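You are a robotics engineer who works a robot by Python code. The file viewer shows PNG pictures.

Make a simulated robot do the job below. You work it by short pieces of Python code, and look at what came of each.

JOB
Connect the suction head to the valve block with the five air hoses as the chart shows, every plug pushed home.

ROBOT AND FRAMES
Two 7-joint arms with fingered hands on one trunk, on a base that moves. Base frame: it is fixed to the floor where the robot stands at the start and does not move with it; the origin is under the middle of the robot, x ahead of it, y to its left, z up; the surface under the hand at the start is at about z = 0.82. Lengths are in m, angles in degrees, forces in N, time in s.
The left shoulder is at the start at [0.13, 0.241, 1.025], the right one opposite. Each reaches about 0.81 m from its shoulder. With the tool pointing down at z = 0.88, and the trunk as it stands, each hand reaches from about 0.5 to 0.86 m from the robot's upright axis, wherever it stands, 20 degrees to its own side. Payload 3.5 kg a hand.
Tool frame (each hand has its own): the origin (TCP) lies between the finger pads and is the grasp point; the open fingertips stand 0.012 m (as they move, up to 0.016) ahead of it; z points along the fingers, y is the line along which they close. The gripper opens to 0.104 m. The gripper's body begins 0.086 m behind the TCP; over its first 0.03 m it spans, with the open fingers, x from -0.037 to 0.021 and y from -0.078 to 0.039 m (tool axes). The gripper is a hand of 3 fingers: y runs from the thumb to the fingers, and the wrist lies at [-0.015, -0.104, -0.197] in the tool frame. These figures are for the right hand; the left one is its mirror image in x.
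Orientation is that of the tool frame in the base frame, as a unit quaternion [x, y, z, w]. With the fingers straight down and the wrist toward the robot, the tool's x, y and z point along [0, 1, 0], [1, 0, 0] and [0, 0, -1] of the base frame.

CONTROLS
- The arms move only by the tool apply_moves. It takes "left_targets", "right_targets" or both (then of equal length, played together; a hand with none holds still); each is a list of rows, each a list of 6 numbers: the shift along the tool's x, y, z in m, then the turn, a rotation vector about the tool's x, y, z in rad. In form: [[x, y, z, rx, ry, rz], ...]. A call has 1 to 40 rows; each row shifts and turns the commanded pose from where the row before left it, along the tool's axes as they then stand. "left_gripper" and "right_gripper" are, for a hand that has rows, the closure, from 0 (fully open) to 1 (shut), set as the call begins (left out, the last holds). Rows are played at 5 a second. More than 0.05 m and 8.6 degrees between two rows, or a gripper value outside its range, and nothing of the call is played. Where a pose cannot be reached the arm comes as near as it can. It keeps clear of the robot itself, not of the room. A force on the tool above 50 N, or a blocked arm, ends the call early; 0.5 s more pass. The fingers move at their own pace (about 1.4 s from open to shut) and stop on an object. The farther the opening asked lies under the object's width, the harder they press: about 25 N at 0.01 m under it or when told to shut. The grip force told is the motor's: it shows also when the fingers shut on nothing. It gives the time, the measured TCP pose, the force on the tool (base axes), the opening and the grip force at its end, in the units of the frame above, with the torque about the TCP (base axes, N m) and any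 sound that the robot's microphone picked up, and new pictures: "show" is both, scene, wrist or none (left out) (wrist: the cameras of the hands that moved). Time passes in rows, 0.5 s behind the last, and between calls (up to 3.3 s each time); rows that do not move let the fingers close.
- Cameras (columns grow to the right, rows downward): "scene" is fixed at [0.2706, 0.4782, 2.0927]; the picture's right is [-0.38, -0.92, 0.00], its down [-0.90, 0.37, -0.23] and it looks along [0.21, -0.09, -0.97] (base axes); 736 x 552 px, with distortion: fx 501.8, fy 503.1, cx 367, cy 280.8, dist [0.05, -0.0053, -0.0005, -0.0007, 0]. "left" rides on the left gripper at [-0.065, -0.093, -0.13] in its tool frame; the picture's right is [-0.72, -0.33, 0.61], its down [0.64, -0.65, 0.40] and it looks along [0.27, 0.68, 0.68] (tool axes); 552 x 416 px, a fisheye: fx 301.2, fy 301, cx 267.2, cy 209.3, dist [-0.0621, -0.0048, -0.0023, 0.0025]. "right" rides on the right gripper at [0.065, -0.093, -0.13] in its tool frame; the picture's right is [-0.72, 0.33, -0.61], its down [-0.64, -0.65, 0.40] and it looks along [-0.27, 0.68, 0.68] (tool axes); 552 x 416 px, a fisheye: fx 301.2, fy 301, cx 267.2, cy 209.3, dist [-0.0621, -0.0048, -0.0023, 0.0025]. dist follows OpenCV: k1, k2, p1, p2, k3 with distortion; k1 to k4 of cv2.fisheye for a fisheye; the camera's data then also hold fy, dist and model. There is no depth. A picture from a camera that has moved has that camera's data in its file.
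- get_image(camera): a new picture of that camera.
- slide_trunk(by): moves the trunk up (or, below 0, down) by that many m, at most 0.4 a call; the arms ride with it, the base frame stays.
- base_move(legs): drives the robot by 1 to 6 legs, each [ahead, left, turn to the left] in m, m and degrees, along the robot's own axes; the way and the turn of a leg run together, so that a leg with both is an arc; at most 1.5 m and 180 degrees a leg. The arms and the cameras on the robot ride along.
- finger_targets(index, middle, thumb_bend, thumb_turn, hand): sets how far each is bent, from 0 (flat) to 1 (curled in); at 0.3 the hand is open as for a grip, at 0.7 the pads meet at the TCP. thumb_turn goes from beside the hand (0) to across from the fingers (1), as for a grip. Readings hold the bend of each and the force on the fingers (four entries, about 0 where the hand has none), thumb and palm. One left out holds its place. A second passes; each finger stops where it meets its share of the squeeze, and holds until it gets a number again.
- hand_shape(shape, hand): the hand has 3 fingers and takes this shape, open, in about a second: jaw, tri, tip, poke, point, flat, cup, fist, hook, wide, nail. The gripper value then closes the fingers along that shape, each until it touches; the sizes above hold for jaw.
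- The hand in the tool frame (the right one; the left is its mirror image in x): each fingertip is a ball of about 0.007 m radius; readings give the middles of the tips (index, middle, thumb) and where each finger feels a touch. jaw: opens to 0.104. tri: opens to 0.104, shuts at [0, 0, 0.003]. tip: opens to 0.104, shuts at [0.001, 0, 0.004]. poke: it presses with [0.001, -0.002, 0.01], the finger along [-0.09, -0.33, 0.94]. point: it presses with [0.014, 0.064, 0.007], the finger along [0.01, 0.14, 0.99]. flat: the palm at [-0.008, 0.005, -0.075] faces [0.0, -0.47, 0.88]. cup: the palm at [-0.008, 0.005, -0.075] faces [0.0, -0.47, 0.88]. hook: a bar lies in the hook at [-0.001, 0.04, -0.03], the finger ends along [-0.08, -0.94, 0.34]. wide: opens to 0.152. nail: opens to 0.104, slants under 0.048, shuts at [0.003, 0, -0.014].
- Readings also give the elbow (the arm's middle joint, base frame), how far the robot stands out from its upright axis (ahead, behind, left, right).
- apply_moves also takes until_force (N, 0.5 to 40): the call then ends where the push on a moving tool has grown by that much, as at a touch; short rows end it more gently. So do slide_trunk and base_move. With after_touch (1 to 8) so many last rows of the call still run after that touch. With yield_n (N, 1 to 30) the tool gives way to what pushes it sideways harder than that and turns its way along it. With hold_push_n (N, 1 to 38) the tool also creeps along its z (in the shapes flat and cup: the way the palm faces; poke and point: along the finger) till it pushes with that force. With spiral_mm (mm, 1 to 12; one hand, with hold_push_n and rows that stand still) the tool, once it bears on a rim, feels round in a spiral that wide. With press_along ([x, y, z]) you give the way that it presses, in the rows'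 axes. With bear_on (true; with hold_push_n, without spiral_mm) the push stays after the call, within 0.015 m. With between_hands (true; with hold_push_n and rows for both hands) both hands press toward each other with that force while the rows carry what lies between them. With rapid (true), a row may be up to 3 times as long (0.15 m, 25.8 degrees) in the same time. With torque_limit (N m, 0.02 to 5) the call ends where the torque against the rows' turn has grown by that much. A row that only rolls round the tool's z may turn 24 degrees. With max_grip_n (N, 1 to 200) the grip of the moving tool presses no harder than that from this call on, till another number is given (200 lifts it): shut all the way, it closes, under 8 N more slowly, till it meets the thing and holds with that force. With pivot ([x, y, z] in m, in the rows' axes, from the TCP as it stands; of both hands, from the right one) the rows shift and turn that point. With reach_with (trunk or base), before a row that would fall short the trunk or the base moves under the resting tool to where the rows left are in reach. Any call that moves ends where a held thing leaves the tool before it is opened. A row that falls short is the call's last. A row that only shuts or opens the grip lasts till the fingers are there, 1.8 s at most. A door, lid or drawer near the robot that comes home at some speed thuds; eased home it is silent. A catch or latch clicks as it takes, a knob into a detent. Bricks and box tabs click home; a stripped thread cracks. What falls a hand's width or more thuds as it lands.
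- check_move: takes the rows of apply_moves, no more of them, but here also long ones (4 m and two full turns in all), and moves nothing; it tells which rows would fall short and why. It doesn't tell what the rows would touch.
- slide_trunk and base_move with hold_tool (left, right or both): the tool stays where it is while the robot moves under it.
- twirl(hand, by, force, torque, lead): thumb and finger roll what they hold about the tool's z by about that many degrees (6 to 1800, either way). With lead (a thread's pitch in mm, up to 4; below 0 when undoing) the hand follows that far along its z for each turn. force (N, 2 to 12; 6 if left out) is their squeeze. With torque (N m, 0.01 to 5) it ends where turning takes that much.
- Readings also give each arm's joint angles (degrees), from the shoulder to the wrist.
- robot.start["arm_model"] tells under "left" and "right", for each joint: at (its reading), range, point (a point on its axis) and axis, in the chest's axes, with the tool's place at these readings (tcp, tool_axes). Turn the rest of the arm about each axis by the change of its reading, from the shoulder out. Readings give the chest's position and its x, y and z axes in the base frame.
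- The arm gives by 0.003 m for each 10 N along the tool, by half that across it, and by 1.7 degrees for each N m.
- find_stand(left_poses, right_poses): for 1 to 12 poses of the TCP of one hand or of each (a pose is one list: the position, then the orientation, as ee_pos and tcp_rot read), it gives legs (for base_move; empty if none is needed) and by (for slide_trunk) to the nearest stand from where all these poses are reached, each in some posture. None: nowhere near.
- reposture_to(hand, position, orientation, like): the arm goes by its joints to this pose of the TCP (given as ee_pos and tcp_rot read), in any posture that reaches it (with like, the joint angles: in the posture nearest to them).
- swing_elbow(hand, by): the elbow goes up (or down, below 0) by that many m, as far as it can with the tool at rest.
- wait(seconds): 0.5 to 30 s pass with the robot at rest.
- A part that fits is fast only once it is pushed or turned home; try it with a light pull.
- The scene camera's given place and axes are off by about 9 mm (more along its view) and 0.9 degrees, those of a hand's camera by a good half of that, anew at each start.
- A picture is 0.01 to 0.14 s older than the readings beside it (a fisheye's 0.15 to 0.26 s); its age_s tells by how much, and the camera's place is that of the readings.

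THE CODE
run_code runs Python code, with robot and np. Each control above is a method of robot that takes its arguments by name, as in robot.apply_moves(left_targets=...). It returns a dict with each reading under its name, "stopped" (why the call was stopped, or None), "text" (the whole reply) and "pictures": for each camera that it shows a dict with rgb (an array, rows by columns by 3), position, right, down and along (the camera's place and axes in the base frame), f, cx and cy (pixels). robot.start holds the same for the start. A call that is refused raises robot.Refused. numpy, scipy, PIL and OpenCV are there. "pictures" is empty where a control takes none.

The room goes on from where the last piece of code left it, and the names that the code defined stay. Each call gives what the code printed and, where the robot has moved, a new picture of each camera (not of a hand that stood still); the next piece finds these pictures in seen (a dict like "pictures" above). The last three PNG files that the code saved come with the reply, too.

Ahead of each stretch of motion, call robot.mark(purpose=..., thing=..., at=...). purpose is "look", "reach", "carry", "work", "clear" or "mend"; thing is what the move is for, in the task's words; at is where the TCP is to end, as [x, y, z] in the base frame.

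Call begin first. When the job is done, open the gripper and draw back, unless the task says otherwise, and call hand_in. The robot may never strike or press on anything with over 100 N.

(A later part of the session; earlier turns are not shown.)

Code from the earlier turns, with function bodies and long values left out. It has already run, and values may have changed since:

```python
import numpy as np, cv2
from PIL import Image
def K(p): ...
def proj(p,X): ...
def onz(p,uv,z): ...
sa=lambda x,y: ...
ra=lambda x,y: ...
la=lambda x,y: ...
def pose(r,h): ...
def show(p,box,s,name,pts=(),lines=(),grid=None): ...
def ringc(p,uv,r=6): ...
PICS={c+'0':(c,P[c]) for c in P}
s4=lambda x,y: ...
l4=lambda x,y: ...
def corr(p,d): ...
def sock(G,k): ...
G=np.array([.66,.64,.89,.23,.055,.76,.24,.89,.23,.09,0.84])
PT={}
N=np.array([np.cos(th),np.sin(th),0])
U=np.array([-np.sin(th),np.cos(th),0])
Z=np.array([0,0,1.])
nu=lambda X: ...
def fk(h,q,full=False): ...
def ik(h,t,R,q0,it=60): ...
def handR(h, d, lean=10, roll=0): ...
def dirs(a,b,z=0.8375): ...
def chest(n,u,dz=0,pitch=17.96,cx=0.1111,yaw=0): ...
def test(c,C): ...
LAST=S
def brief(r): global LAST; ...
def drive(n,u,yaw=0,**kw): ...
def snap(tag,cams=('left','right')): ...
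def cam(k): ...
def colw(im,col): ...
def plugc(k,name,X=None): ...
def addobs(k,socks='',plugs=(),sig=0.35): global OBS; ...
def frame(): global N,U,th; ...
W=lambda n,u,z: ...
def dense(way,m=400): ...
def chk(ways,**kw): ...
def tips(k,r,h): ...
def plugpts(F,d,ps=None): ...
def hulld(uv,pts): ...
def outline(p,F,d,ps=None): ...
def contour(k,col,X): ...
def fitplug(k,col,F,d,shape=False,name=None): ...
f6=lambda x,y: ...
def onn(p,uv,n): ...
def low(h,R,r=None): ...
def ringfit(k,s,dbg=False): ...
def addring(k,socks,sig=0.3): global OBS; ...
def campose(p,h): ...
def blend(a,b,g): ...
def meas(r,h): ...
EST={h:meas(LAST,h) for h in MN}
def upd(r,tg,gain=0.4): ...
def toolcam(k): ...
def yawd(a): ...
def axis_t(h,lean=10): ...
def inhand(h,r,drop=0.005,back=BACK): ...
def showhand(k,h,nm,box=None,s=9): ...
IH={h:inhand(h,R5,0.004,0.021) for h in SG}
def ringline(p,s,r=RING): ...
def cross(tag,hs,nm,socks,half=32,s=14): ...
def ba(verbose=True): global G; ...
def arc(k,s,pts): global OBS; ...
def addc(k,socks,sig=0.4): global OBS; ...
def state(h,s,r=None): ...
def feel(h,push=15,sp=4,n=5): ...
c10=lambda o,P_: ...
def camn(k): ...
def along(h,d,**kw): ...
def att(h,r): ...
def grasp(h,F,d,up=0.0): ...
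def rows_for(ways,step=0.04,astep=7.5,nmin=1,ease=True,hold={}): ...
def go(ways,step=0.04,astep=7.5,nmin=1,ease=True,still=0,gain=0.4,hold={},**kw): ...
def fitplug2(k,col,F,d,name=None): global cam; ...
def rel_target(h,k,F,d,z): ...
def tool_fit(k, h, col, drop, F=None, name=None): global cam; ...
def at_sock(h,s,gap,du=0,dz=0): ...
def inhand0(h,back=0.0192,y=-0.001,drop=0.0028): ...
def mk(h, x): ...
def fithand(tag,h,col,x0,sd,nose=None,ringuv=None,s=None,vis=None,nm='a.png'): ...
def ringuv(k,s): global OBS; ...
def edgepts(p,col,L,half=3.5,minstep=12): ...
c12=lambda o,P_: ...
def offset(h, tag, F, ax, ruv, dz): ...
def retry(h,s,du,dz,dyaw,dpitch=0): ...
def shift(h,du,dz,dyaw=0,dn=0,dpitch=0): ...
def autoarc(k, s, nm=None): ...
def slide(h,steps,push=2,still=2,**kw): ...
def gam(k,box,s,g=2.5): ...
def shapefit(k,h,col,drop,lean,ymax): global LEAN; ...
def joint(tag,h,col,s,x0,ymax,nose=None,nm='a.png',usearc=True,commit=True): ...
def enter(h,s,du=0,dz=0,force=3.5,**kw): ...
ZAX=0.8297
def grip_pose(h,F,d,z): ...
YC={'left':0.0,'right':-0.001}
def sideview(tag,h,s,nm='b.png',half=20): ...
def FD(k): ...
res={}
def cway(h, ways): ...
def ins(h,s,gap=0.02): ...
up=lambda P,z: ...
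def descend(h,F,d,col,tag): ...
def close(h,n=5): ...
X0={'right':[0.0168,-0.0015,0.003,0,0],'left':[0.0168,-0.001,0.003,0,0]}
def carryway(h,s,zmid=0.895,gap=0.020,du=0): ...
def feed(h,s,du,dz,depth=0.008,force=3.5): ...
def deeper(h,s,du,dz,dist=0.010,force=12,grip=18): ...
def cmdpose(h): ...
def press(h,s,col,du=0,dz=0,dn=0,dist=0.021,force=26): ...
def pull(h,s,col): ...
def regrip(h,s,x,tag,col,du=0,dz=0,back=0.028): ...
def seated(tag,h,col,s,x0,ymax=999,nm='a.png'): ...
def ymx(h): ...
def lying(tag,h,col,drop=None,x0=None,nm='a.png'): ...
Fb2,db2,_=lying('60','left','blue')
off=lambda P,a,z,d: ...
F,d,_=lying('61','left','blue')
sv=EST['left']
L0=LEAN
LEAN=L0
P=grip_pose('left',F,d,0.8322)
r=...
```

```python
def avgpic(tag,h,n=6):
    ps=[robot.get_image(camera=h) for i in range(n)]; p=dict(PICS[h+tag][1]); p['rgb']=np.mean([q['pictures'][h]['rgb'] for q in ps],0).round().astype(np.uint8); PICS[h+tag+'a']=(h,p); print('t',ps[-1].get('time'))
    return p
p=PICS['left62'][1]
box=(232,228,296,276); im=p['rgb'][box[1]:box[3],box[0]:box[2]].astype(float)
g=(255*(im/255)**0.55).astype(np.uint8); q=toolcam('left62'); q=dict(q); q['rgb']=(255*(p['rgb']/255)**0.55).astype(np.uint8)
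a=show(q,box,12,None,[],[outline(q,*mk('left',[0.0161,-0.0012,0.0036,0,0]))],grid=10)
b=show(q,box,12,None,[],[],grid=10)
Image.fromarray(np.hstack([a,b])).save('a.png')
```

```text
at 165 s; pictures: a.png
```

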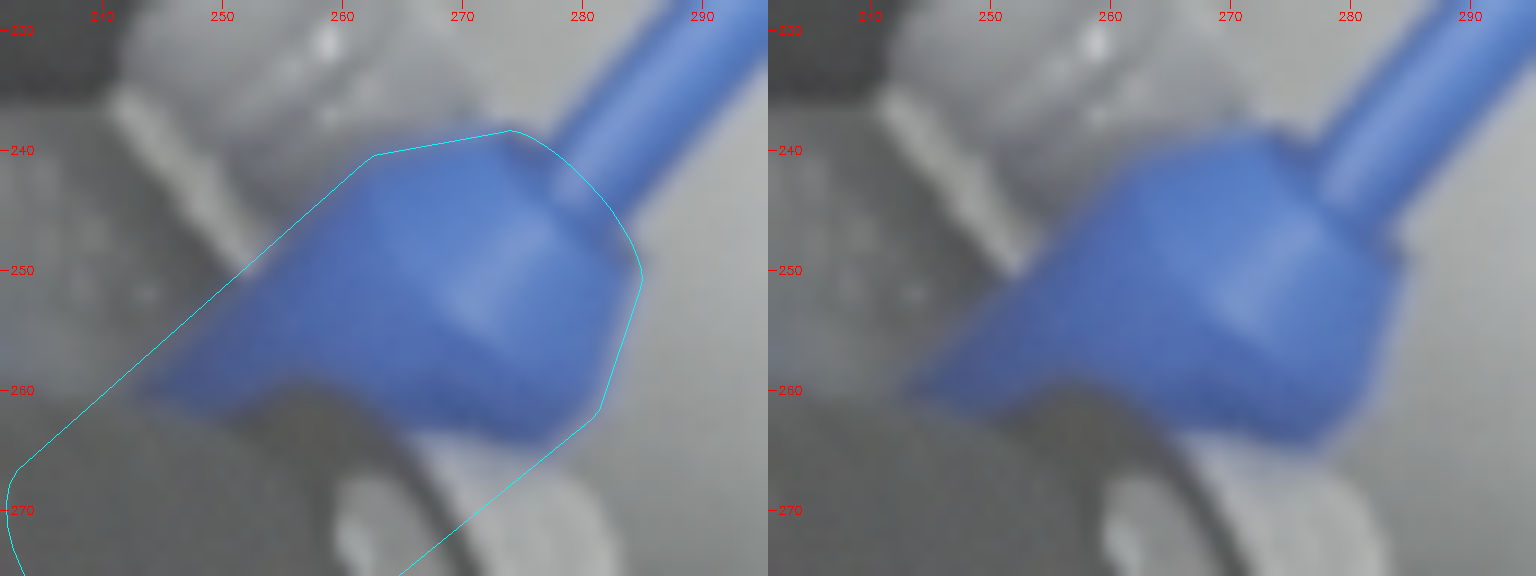

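```python
xl=np.array([0.0161,-0.0015,0.0036,np.radians(-2.6),0]); IH['left']=mk('left',xl)
EST['left']=(EST['left'][0]-0.0004*U+0.0002*Z,EST['left'][1])
r=feed('left','2',0,0)
snap('63'); x=joint('63','left','blue','2',xl,260,usearc=True,commit=False)
```

```text
t 167.7 stopped: stopped in row 10 (left hand): the force on the tool changed by as much as was asked; the commanded pose now lies on the row's line, as far along as the tool got | base [0.0587, 0.2708, 13.3] trunk [-0.124, 0.63]
  left nuz [0.775  0.5346 0.8725] F [-0.2 -1.   0.1] w 0.0092 g 10.6 q [102, 34, -59, 45, 103, -98, -80] elb [0.51 0.64 1.01]
  right nuz [ 0.5458 -0.1327  0.8562] F [ 0.6 -0.4  0.5] w 0.0382 g 0.2 q [102, 106, -78, 131, 97, -56, -6] elb [ 0.2  -0.29  1.03]
  > left joints allow a turn about the tool's z of: [10.0, -220.0]
  > stopped in row 10 (left hand): the force on the tool changed by as much as was asked; the commanded pose now lies on the row's line, as far along as the tool got
  est left [0.7755 0.534  0.8725]
   left front - socket (mm) [-10.3   0.6  -0.8] F [-0.2 -1.   0.1] M [-0.01 -0.01  0.  ] tips [[-0.0059, 0.0126, 0.0035], [0.0107, 0.0126, 0.0045], [0.0005, -0.0144, 0.0035]] [7.1, 4.5, 0.1, 0.0, 10.7, 0.0]
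no arc
left63 back 16.1 y -1.3 drop 3.7 yaw -2.5 pitch -0.7 dt [0. 0. 0.] n 52 res 0.27
   nose-hole [ 4.8  0.3 -0.4] world yaw -0.1, nose up 0.9
at 168 s; pictures: scene, left, a.png
```

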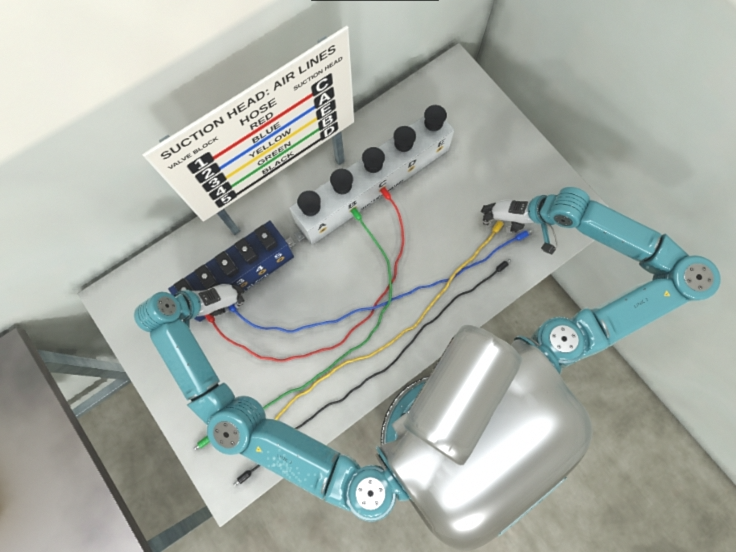

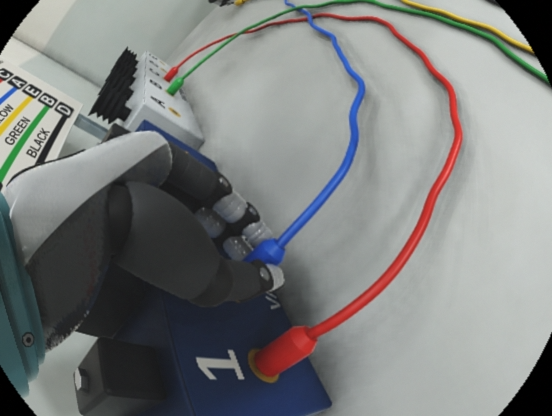

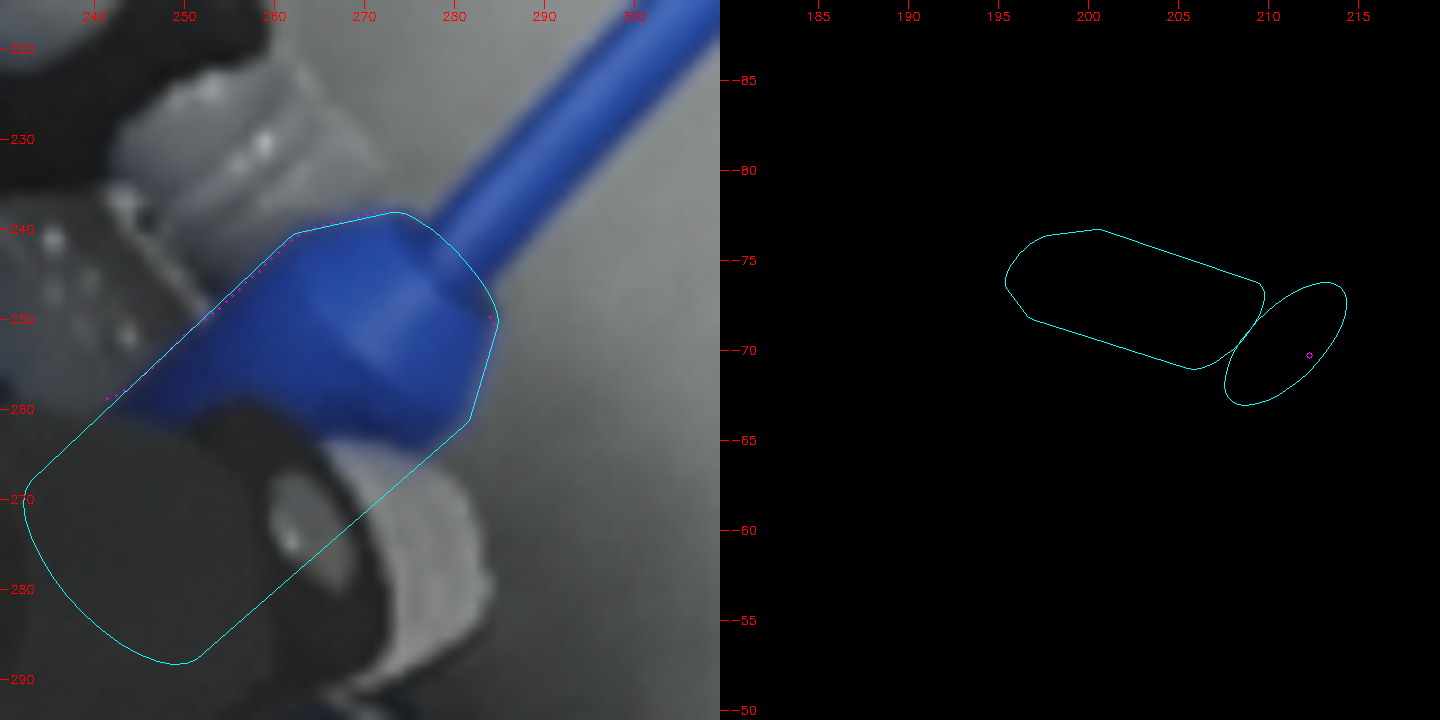

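```python
r=deeper('left','2',-0.0004,0.0002)
snap('64',('left',)); x=seated('64','left','blue','2',x,259,nm='b.png')
def regrip(h,s,x,tag,col,du=0,dz=0,back=0.027):
    t,R=meas(LAST,h); EST[h]=cmdpose(h)
    T=t-(back-x[0])*N+du*U+dz*Z
    robot.mark(purpose='work',thing='take the %s plug by its rear cone to press it home'%col,at=T.tolist())
    r=go({h:[(T,handR(h,N,LEAN))]},step=0.004,ease=False,**{h+'_gripper':0.76},nmin=3)
    snap(tag,(h,)); return seated(tag,h,col,s,[back,x[1],0.003,0,0],276 if h=='right' else 268)
t,R=EST['left']; gap=-(t+R@mk('left',x)[0]-sock(G,'2'))@N; print('gap',gap)
if gap<0.009 and abs(np.array(r['left_wrist_force'])@N)>3:
    x=regrip('left','2',x,'65','blue')
```

```text
t 170.0 stopped: stopped in row 7 (left hand): the force on the tool changed by as much as was asked; the commanded pose now lies on the row's line, as far along as the tool got | base [0.0587, 0.2708, 13.3] trunk [-0.124, 0.63]
  left nuz [0.779  0.5336 0.8744] F [-5.  -0.3  0.7] w 0.0097 g 18.4 q [103, 31, -59, 39, 102, -100, -82] elb [0.53 0.63 1.01]
  right nuz [ 0.5456 -0.1325  0.8564] F [-0.9 -0.1  0.3] w 0.0382 g 0.0 q [102, 106, -78, 131, 97, -56, -6] elb [ 0.2  -0.29  1.03]
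  > left joints allow a turn about the tool's z of: [10.0, -220.0]
  > stopped in row 7 (left hand): the force on the tool changed by as much as was asked; the commanded pose now lies on the row's line, as far along as the tool got
  est left [0.7796 0.5332 0.8742]
   left front - socket (mm) [-6.2 -0.3  0.8] F [-5.  -0.3  0.7] M [-0.03  0.04 -0.03] tips [[-0.0059, 0.0126, 0.0035], [0.0107, 0.0126, 0.0045], [-0.0024, -0.0136, 0.0035]] [11.8, 6.1, 0.0, 0.0, 17.9, 0.0]
left64 back 15.2 y -0.2 drop 4.1 yaw -4.5 pitch 0.1 n 55 res 0.16
   front-socket [-7.1 -1.1  0.2] world yaw 1.8, nose up -0.6
gap 0.007134759451789808
t 171.3 stopped: None | base [0.0587, 0.2707, 13.3] trunk [-0.124, 0.63]
  left nuz [0.7667 0.5332 0.8741] F [ 0.3 -0.5  0.1] w 0.0221 g 0.1 q [99, 37, -57, 53, 103, -96, -74] elb [0.5  0.66 1.  ]
  right nuz [ 0.5458 -0.1326  0.8563] F [0.  0.  0.2] w 0.0382 g 0.0 q [102, 106, -78, 131, 97, -56, -6] elb [ 0.2  -0.29  1.03]
  > left joints allow a turn about the tool's z of: [20.0, -220.0]
  err left [-1.4 -1.  -0.1] [ 0.01 -0.78 -0.2 ] ff [0.1, 0.0, 0.1, 0.0, 0.0, 0.0]
left65 back 27.2 y -1.8 drop 3.2 yaw -0.6 pitch 0.2 n 38 res 0.1
   front-socket [-7.5 -0.1  1.3] world yaw 0.5, nose up 0.1
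at 171 s; pictures: scene, left, b.png, a.png
```

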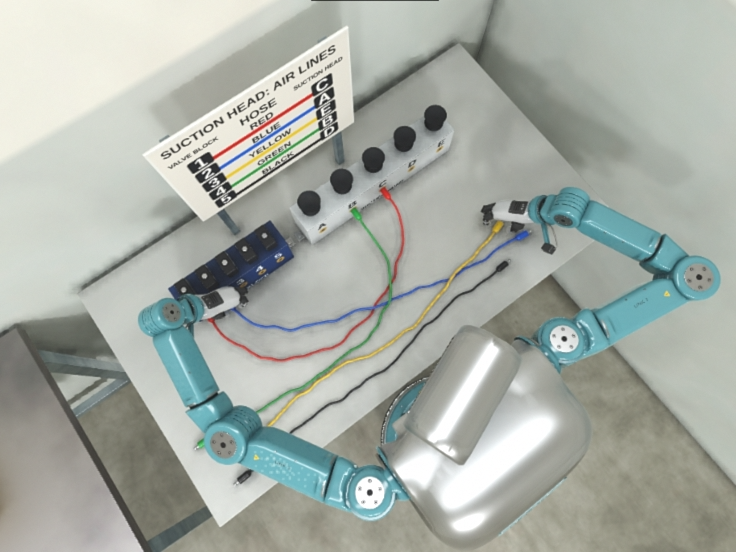

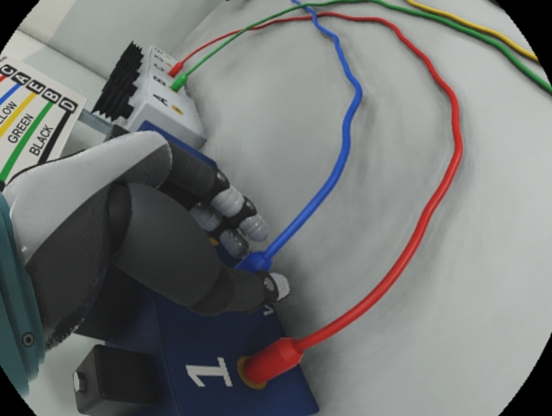

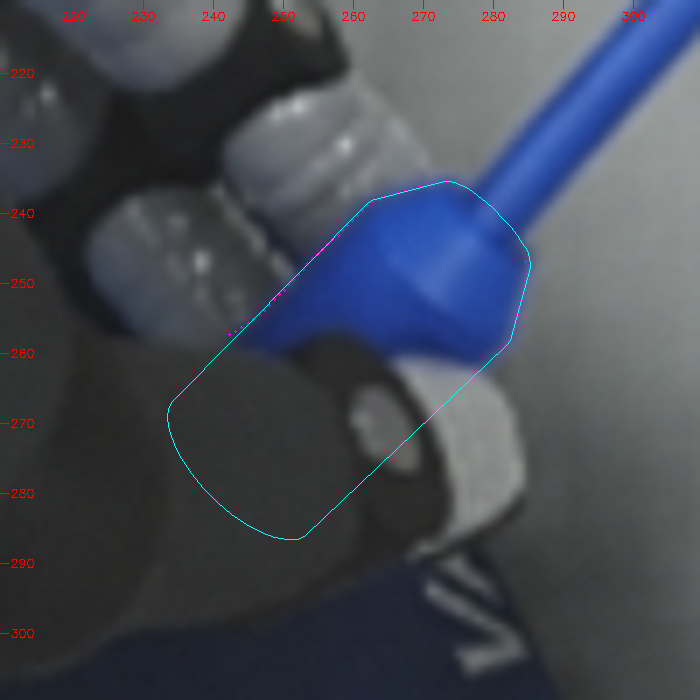

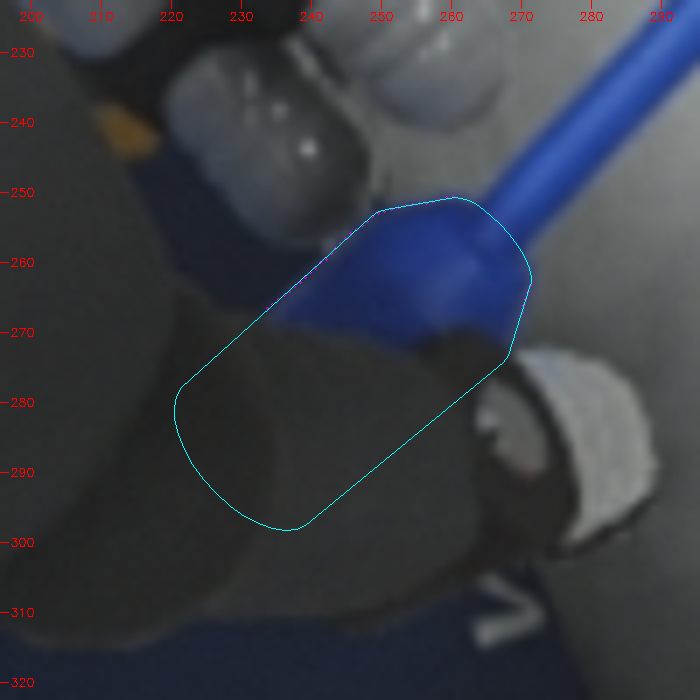

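```python
r=press('left','2','blue',du=0.0007,dn=0.0007,dist=0.030,force=34)
if 'snap' in r['text']: r=pull('left','2','blue')
snap('66',('left','scene')); x=seated('66','left','blue','2',[0.026,0,0.003,0,0],256)
```

```text
t 173.1 stopped: None | base [0.0587, 0.2707, 13.3] trunk [-0.124, 0.63]
  left nuz [0.7673 0.535  0.8744] F [-1.6 -0.2  0.1] w 0.008 g 17.8 q [99, 37, -57, 53, 103, -96, -74] elb [0.5  0.66 1.  ]
  right nuz [ 0.5457 -0.1324  0.8563] F [-0.1 -0.2  0.3] w 0.0382 g 0.1 q [102, 106, -78, 131, 97, -56, -6] elb [ 0.2  -0.29  1.03]
  > left joints allow a turn about the tool's z of: [20.0, -220.0]
  err left [-0.7  1.1  0.2] [-0.05 -0.45 -0.14] ff [5.2, 7.5, 0.0, 0.0, 15.6, 0.1]
t 175.7 stopped: stopped in row 11 (left hand): the force on the tool changed by as much as was asked; the commanded pose now lies on the row's line, as far along as the tool got | base [0.0589, 0.2708, 13.3] trunk [-0.124, 0.63]
  left nuz [0.7797 0.5351 0.8743] F [-15.    2.7   3.6] w 0.0068 g 25.0 q [102, 32, -58, 42, 101, -98, -79] elb [0.52 0.63 1.01]
  right nuz [ 0.545  -0.1344  0.8561] F [-0.5  0.   1.4] w 0.0382 g 0.1 q [102, 106, -78, 131, 97, -56, -6] elb [ 0.2  -0.29  1.03]
  > left joints allow a turn about the tool's z of: [10.0, -210.0]
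  > heard: snap
  > stopped in row 11 (left hand): the force on the tool changed by as much as was asked; the commanded pose now lies on the row's line, as far along as the tool got
  est left [0.7799 0.535  0.8738]
   left front - socket (mm) [-6.   2.2  0.5] F [-15.    2.7   3.6] M [-0.05  0.   -0.11] tips [[-0.0138, 0.0081, 0.0044], [0.0108, 0.0136, 0.0039], [-0.0078, -0.0107, 0.0017]] [6.8, 10.7, 0.1, 0.1, 23.9, 0.0]
t 177.0 stopped: None | base [0.0588, 0.2707, 13.3] trunk [-0.124, 0.63]
  left nuz [0.7753 0.534  0.8728] F [10.4  2.5  1. ] w 0.0059 g 25.3 q [100, 36, -56, 50, 102, -96, -75] elb [0.51 0.65 1.  ]
  right nuz [ 0.5472 -0.134   0.8571] F [-0.2  0.7  0.8] w 0.0382 g 0.0 q [102, 106, -78, 131, 97, -56, -6] elb [ 0.2  -0.29  1.03]
  > left joints allow a turn about the tool's z of: [20.0, -220.0]
  err left [ 0.9 -1.3 -0.6] [-0.19 -1.29  0.74] ff [0.4, 9.6, 0.0, 0.1, 16.7, 0.0]
   left front - socket (mm) [-10.4   1.7   0.4] F [10.4  2.5  1. ] M [-0.   -0.05  0.01] tips [[-0.0136, 0.0069, 0.0024], [0.011, 0.0134, 0.0032], [-0.0064, -0.0098, 0.0018]] [0.4, 9.6, 0.0, 0.1, 16.7, 0.0]
left66 back 23.4 y 0.3 drop 3.1 yaw 0.9 pitch -0.2 n 20 res 0.19
   front-socket [-3.1 -1.2  1. ] world yaw -1.0, nose up 0.5
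at 177 s; pictures: scene, left, a.png
```

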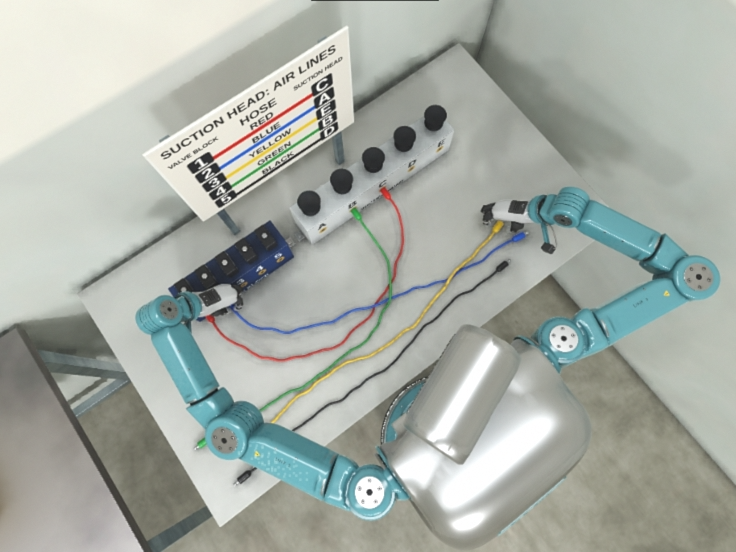

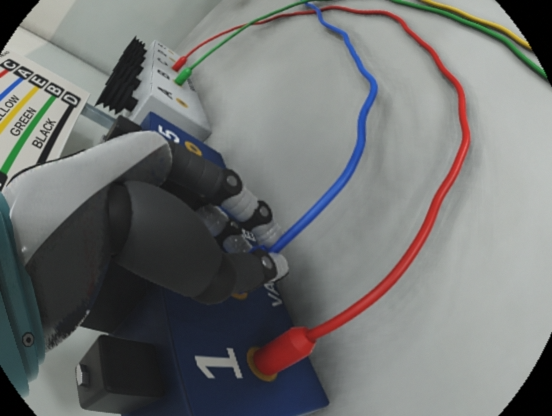

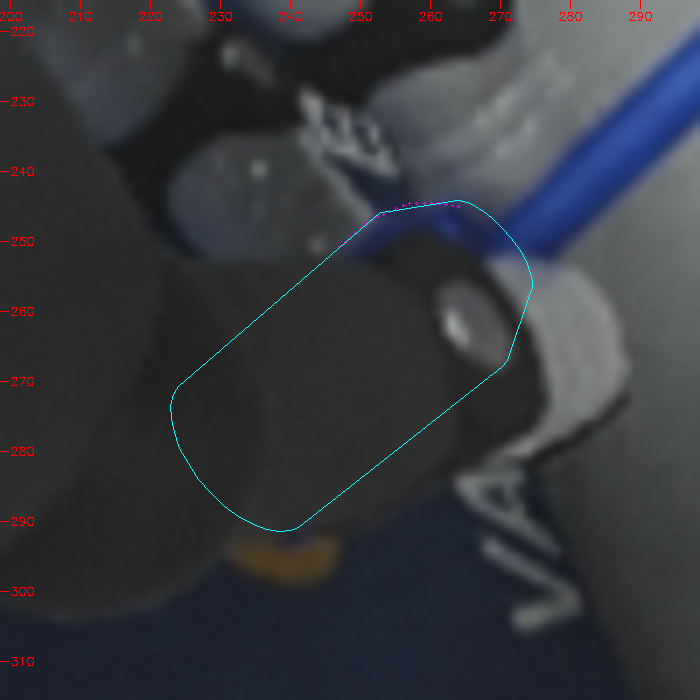

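```python
sc=cam('scene66')
print(nu(onz(sc,np.array([204.5,441.]),ZAX)),nu(onz(sc,np.array([196,448.]),ZAX)),proj(sc,PT['p_greenL']))
show(sc,(180,400,280,490),7,'a.png',[proj(sc,PT['p_greenL'])],grid=10)
try:
    s0=seen['scene']; print(s0['rgb'].shape)
except Exception as e: print(e)
```

```text
[0.5493 0.7621 0.8297] [0.5479 0.7862 0.8297] [210.697  438.1158]
(552, 736, 3)
at 177 s; pictures: a.png
```

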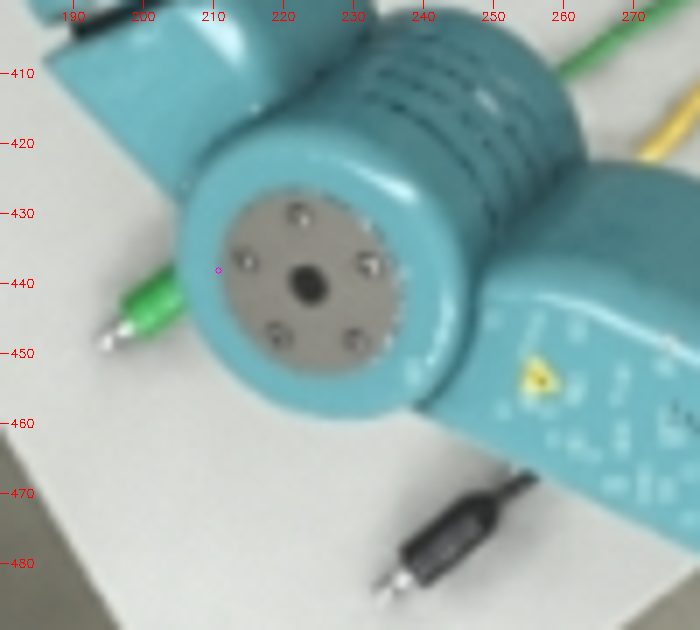

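```python
Fg=onz(sc,np.array([198.3,445.6]),ZAX); dg=yawd(93); print(nu(Fg))
YC['left']=-0.0007
def leave(h,P,yawmid,zmid=0.91,back=0.006):
    EST[h]=cmdpose(h); t,R=EST[h]
    mid=(0.5*(t+P[0])*[1,1,0]+zmid*Z,handR(h,yawd(yawmid),2))
    return [(t+0.028*Z-back*N,R),mid,P]
gl=grip_pose('left',Fg,dg,0.832); ways={'left':leave('left',up(gl,0.025),46)}
rw=chk(ways,hold={'left':2})
if 'every row' in robot.check_move(**rw)['text']:
    robot.mark(purpose='reach',thing='green hose, left plug',at=gl[0].tolist())
    r=go(ways,hold={'left':2},left_gripper=0.64,max_grip_n=10)
    snap('67',('left','scene')); F,d,_=lying('67','left','green'); print(nu(F),np.degrees(np.arctan2(d@U,d@N)))
```

```text
[0.5492 0.7791 0.8297]
18 rows: every row is in reach
left fingertips at the last pose, as now bent (base frame): [[0.377, 0.858, 0.855], [0.377, 0.883, 0.855], [0.359, 0.86, 0.856]]
t 182.4 stopped: None | base [0.0587, 0.2707, 13.3] trunk [-0.124, 0.63]
  left nuz [0.5534 0.7636 0.8571] F [ 0.  -0.4  0.5] w 0.0385 g 0.0 q [79, 113, -64, 120, 88, -48, 15] elb [0.17 0.78 1.08]
  right nuz [ 0.5459 -0.1337  0.8567] F [-0.7  0.1 -0.2] w 0.0382 g 0.0 q [102, 106, -78, 131, 97, -56, -6] elb [ 0.2  -0.28  1.04]
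  > left joints allow a turn about the tool's z of: [110.0, -80.0]
  err left [1.9 1.  0.5] [-0.22  0.33 -0.48] ff [0.1, 0.1, 0.0, 0.0, 0.0, 0.0]
left67 back -22463.8 side -22495.8 yaw -90.0 (drop 27.5) 0.67 19
[0.5198 0.7553 0.8298] -177.20732753780698
at 182 s; pictures: scene, left, a.png
```

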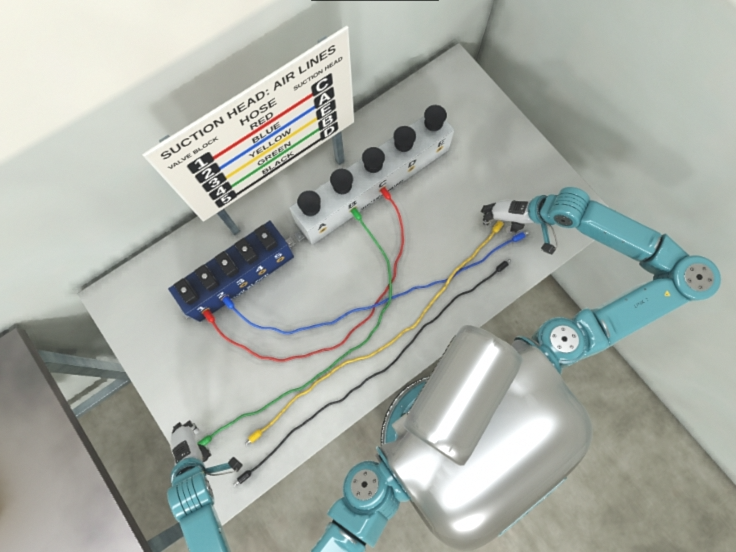

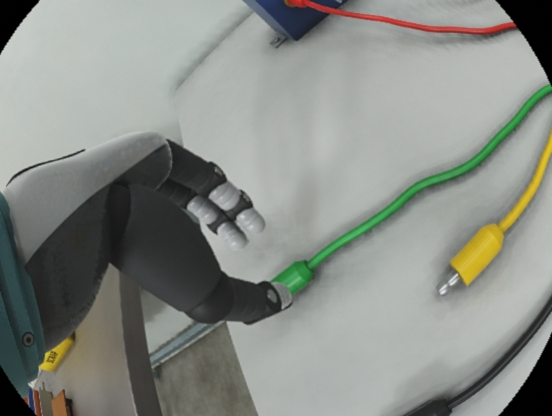

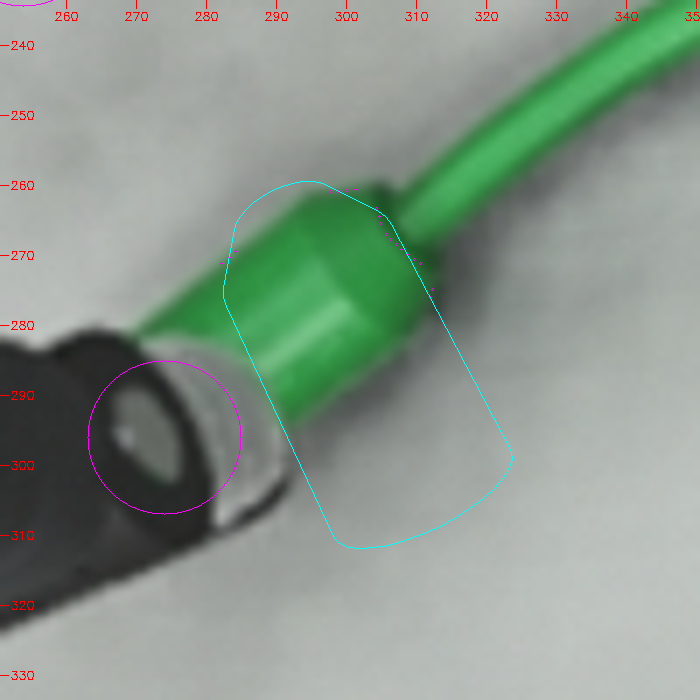

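```python
F,d,_=lying('67','left','green',x0=[0.0155,-0.009,0.05]); print(nu(F),np.degrees(np.arctan2(d@U,d@N)))
show(cam('scene67'),(180,270,300,340),8,'b.png',grid=10)
for k,col in(('yelL','yellow'),):
    res[k]=fitplug('left67',col,*FD(k),False,'c.png')
```

```text
left67 back 16.1 side -10.3 yaw -1.8 (drop 27.5) 0.24 42
[0.5399 0.7783 0.8297] 94.5752660722768
left67 yellow front [0.484  0.6767 0.8294] yaw 94.5 rms 0.4 261
at 182 s; pictures: a.png, b.png, c.png
```

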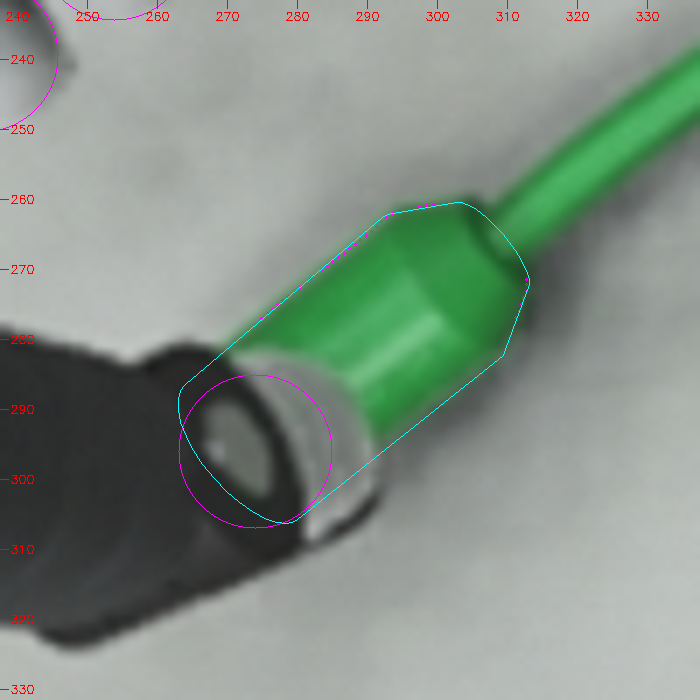

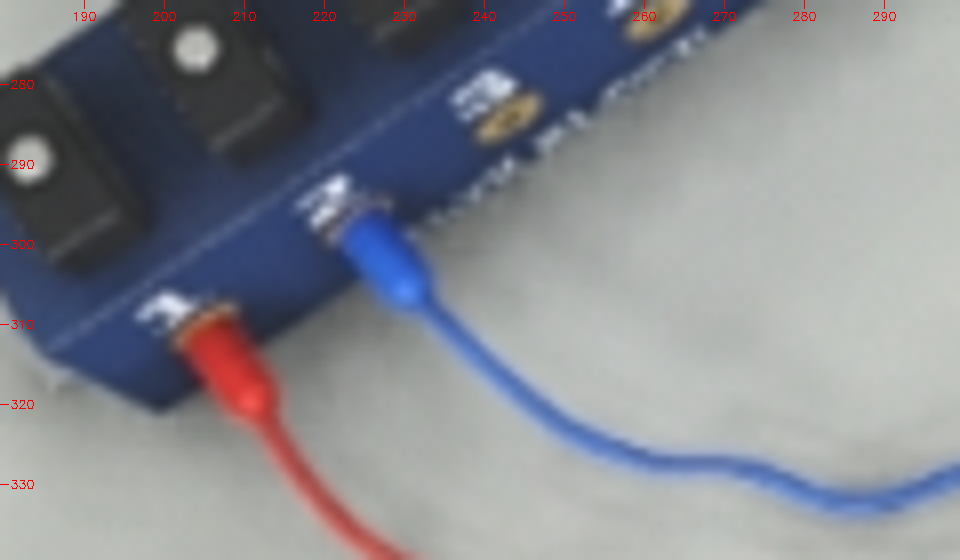

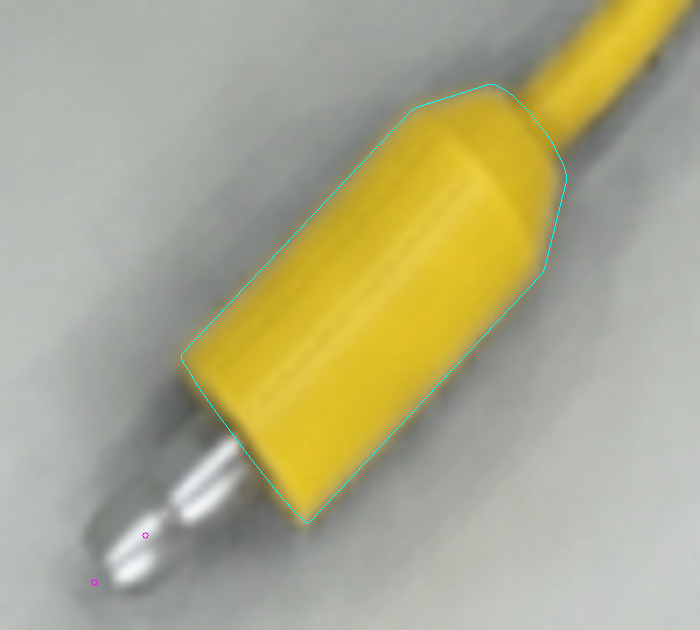

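```python
def descend(h,F,d,col,tag,**kw):
    P=grip_pose(h,F,d,0.8314)
    r=go({h:[up(P,0.012),P]},step=0.006,ease=False,until_force=3,**kw)
    snap(tag,(h,)); F2,d2,_=lying(tag,h,col); print(nu(F2),np.degrees(np.arctan2(d2@U,d2@N)).round(1),r[h+'_fingertips'],r[h+'_finger forces'])
    return F2,d2
F,d=descend('left',F,d,'green','68')
```

```text
t 184.1 stopped: None | base [0.0587, 0.2707, 13.3] trunk [-0.124, 0.63]
  left nuz [0.543  0.7631 0.834 ] F [-0.6 -0.2 -0.2] w 0.0385 g 0.1 q [77, 115, -68, 122, 83, -43, 21] elb [0.17 0.78 1.08]
  right nuz [ 0.5459 -0.1336  0.8567] F [ 0.7 -0.4 -0.1] w 0.0382 g 0.0 q [102, 106, -78, 131, 97, -56, -6] elb [ 0.2  -0.28  1.04]
  > left joints allow a turn about the tool's z of: [190.0, -80.0]
  err left [1.  1.5 1.3] [0.02 0.15 0.03] ff [0.0, 0.0, 0.0, 0.0, 0.1, 0.1]
left68 back 11.0 side 3.5 yaw 7.1 (drop 2.2) 0.31 118
[0.5464 0.7734 0.8297] 87.5 [[-0.0059, 0.0259, 0.004], [0.0117, 0.0267, 0.0041], [0.0002, -0.0264, 0.0027]] [0.0, 0.0, 0.0, 0.0, 0.1, 0.1]
at 184 s; pictures: scene, left, a.png
```

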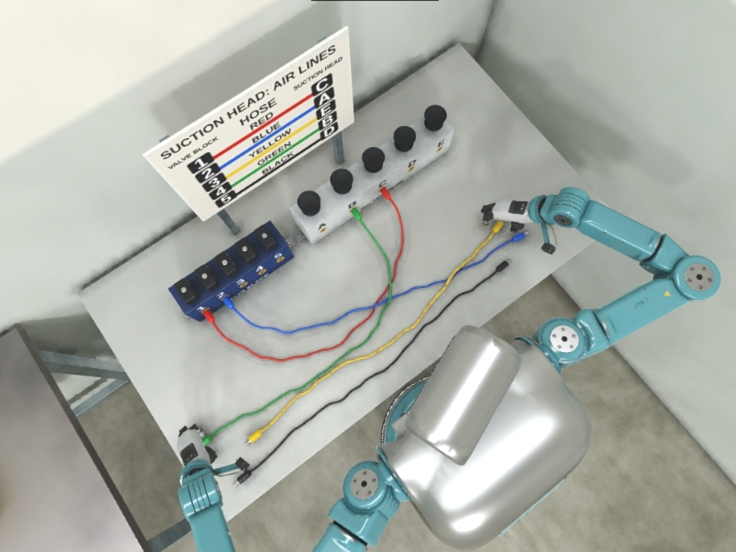

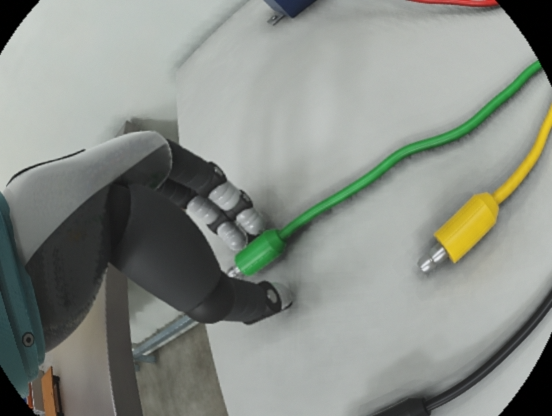

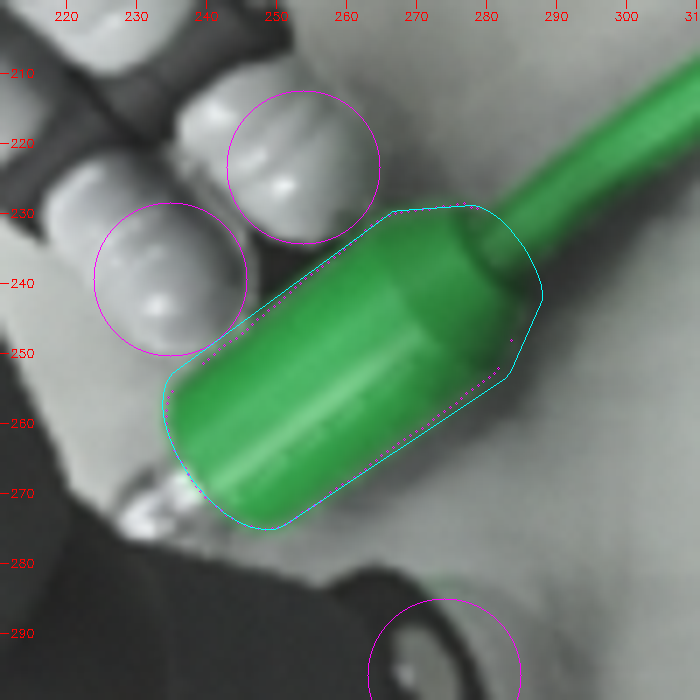

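```python
r=snap('69',('left','scene')); print(r.get('time'),r['text'][-200:])
F,d,_=lying('69','left','green',drop=0.0038,x0=[0.012,0.004,0.12]); print(nu(F),np.degrees(np.arctan2(d@U,d@N)))
ims=[show(cam(k),(180,410,260,460),6,None,grid=10) for k in('scene66','scene67','scene69')]
Image.fromarray(np.hstack(ims)).save('b.png')
```

```text
None taken
left69 back 12.2 side 4.8 yaw 5.1 (drop 3.8) 0.32 132
[0.5473 0.7748 0.8281] 89.44610759175617
at 184 s; pictures: a.png, b.png
```

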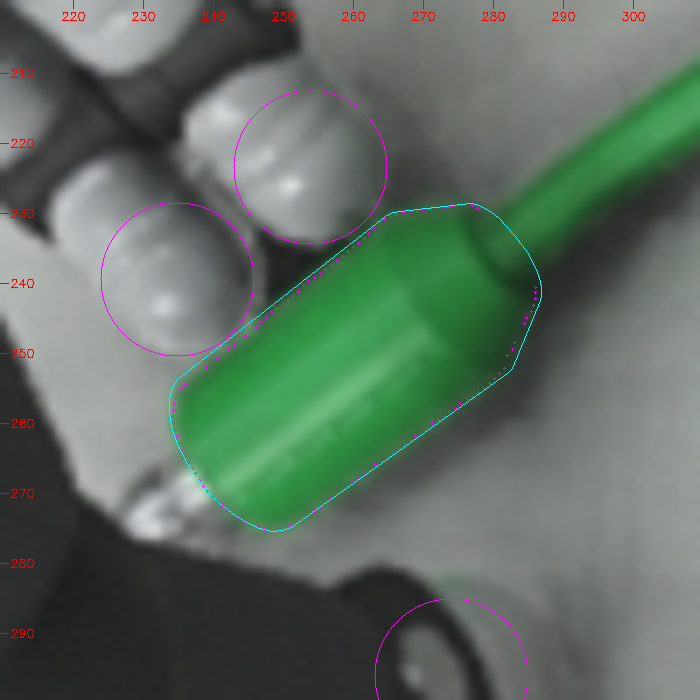

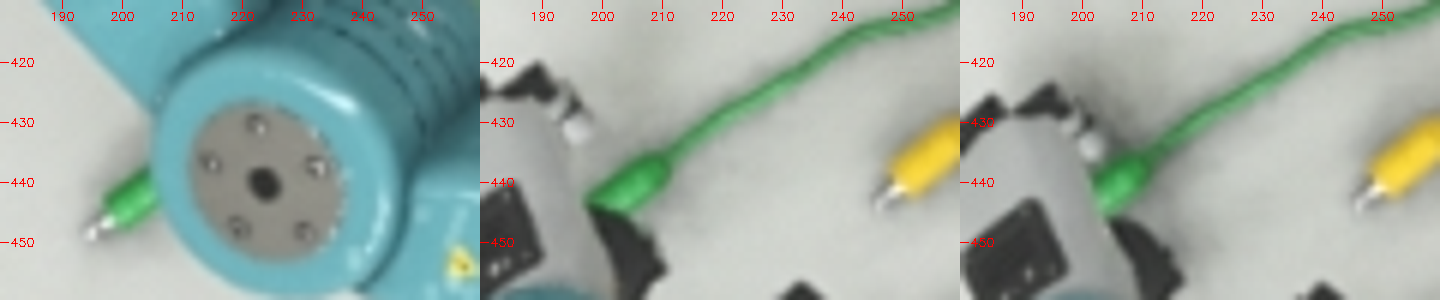

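```python
for k in('left67','left68','left69'):
    fitplug(k,'yellow',*res['yelL']); print(nu(campose(PICS[k][1],'left')[0]),PICS[k][1].get('age_s'))
fitplug('scene69','yellow',*res['yelL'])
fitplug('left69','green',F,d,False,'a.png')
fitplug('scene69','green',F,d,False,'b.png')
print(nu(EST['left'][0]))
```

```text
left67 yellow front [0.484  0.6767 0.8294] yaw 94.5 rms 0.39 261 
[0.552  0.7631 0.858 ] 0.246
left68 yellow front [0.4864 0.6747 0.8294] yaw 92.1 rms 0.51 274 
[0.5431 0.763  0.8313] 0.249
left69 yellow front [0.4863 0.6747 0.8294] yaw 92.3 rms 0.51 273 
[0.5431 0.763  0.8313] 0.249
scene69 yellow front [0.4876 0.6748 0.8294] yaw 93.3 rms 0.31 67 
left69 green front [0.5465 0.774  0.8294] yaw 87.9 rms 0.48 198 
scene69 green front [0.549  0.7669 0.8294] yaw 89.2 rms 0.59 62 
[0.5424 0.7622 0.8319]
at 184 s; pictures: a.png, b.png
```

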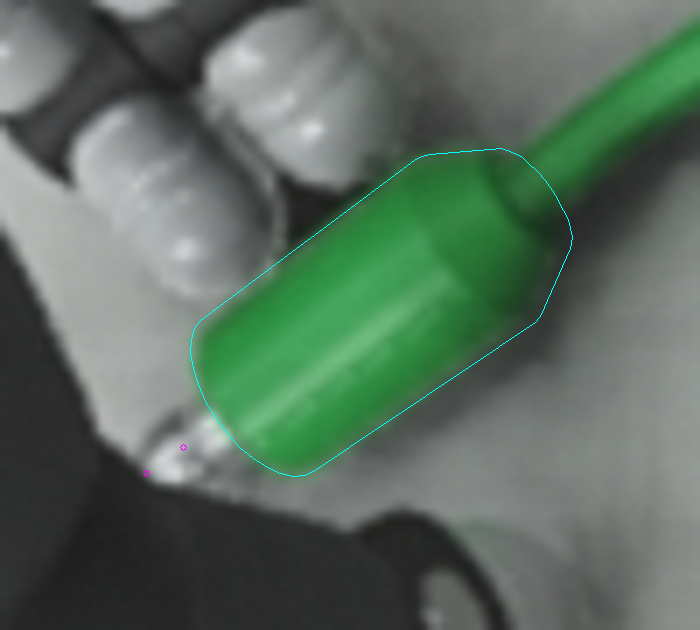

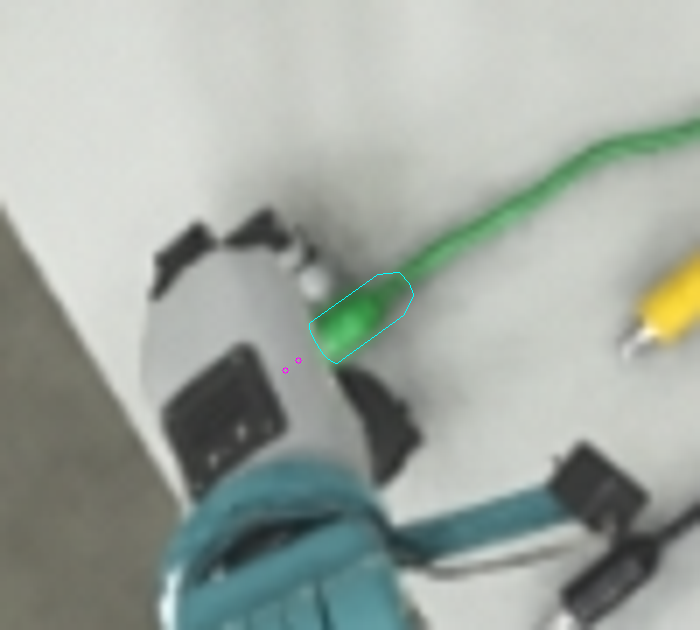

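```python
F,d,_=lying('69','left','green',drop=0.003,x0=[0.012,0.004,0.12]); F[2]=ZAX
P=grip_pose('left',F,d,0.8306)
r=go({'left':[up(P,0.0015),P]},step=0.003,astep=2.5,ease=False,until_force=3)
snap('70',('left',)); F,d,_=lying('70','left','green',drop=0.003); print(nu(F),r['left_finger forces'])
```

```text
left69 back 11.6 side 4.2 yaw 6.0 (drop 3.0) 0.43 132
t 185.3 stopped: None | base [0.0587, 0.2707, 13.3] trunk [-0.124, 0.63]
  left nuz [0.5471 0.7577 0.8319] F [-0.1  0.4  2.8] w 0.0385 g 0.0 q [78, 114, -68, 121, 88, -42, 10] elb [0.17 0.78 1.08]
  right nuz [ 0.5459 -0.1337  0.8567] F [-0.5  0.2 -0.6] w 0.0382 g 0.0 q [102, 106, -78, 131, 97, -56, -6] elb [ 0.2  -0.28  1.04]
  > left joints allow a turn about the tool's z of: [120.0, -90.0]
  err left [0.5 0.8 1.8] [ 0.04  0.05 -0.19] ff [2.0, 0.0, 0.0, 0.1, 0.2, 0.0]
left70 back 19.1 side 1.4 yaw -3.8 (drop 3.0) 0.2 103
[0.548  0.7766 0.8283] [2.0, 0.0, 0.0, 0.1, 0.2, 0.0]
at 185 s; pictures: scene, left, a.png
```

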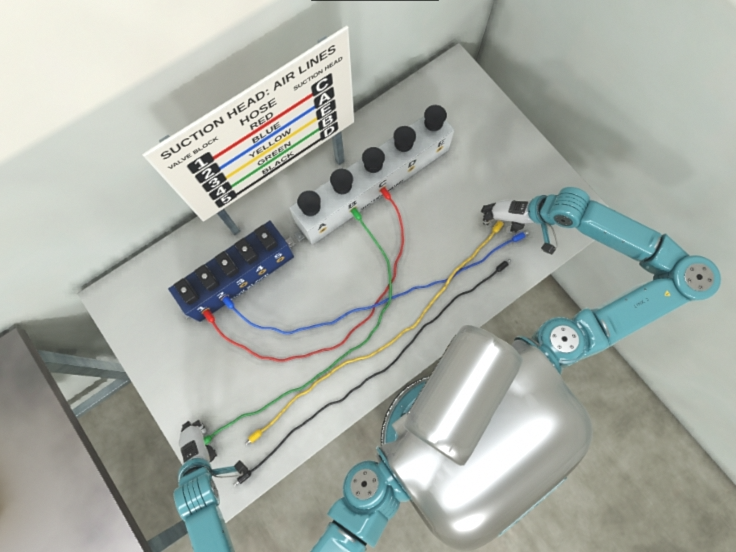

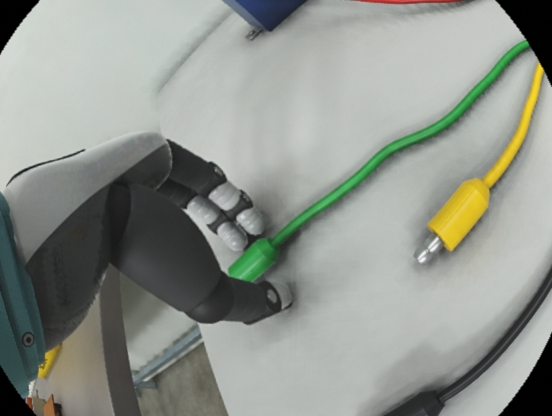

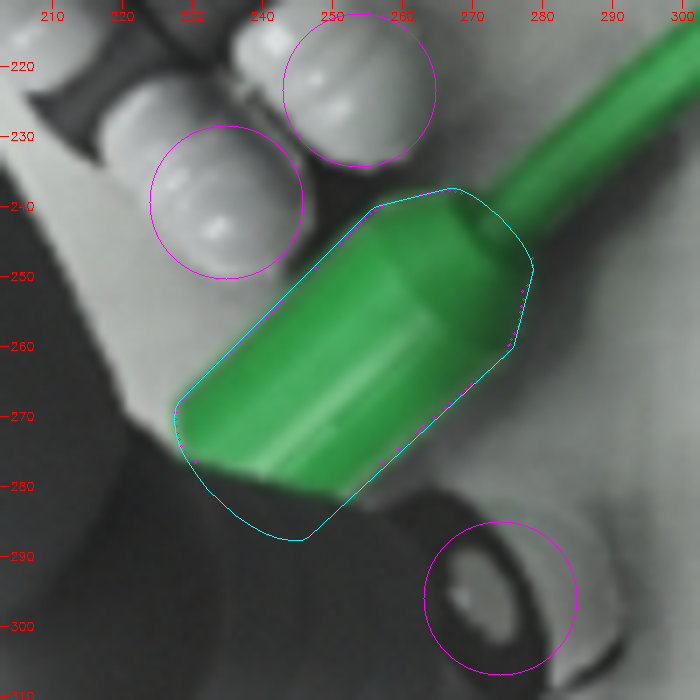

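```python
def grip(h,F,d,z=0.8322):
    P=grip_pose(h,F,d,z)
    r=go({h:[P]},step=0.004,astep=4,ease=False,still=3,max_grip_n=10,**{h+'_gripper':1}); print(r[h+'_fingertips'],r[h+'_finger forces'])
    IH[h]=mk(h,X0[h]); return r[h+'_grasp_force']>6 and 0.008<r[h+'_width']<0.016
ok=grip('left',F-0.0004*d,yawd(91.5),0.8318)
snap('71',('left',)); x=seated('71','left','green','4',X0['left'],260,nm='b.png')
if ok and 0.0145<x[0]<0.019:
    ways={'left':carryway('left','4',zmid=0.90)}
    robot.mark(purpose='carry',thing='green plug to valve port 4',at=ways['left'][-1][0].tolist())
    r=go(ways,step=0.035,astep=7,hold={'left':1},still=1)
    snap('72'); print(r['left_fingertips'],ymx('left'))
    xl=joint('72','left','green','4',X0['left'],259,commit=False)
```

```text
t 186.6 stopped: None | base [0.0587, 0.2707, 13.3] trunk [-0.124, 0.63]
  left nuz [0.5504 0.7593 0.832 ] F [0.4 0.2 0.7] w 0.0139 g 0.1 q [77, 114, -68, 121, 85, -43, 16] elb [0.17 0.78 1.08]
  right nuz [ 0.5459 -0.1337  0.8567] F [ 0.3 -0.1 -0.4] w 0.0382 g 0.1 q [102, 106, -78, 131, 97, -56, -6] elb [ 0.2  -0.28  1.04]
  > left joints allow a turn about the tool's z of: [120.0, -90.0]
  err left [ 0.7 -0.2  0.4] [ 0.05 -0.07  0.01] ff [0.2, 1.1, 0.0, 0.1, 1.4, 0.1]
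[[-0.0061, 0.0128, 0.0036], [0.0113, 0.0116, 0.005], [-0.0008, -0.0169, 0.0031]] [0.2, 1.1, 0.0, 0.1, 1.4, 0.1]
left71 back 17.7 y -2.4 drop 3.5 yaw -0.6 pitch 0.2 n 44 res 0.08
   front-socket [-255.6  352.1  -41.3] world yaw 57.3, nose up -0.2
at 187 s; pictures: scene, left, b.png
```

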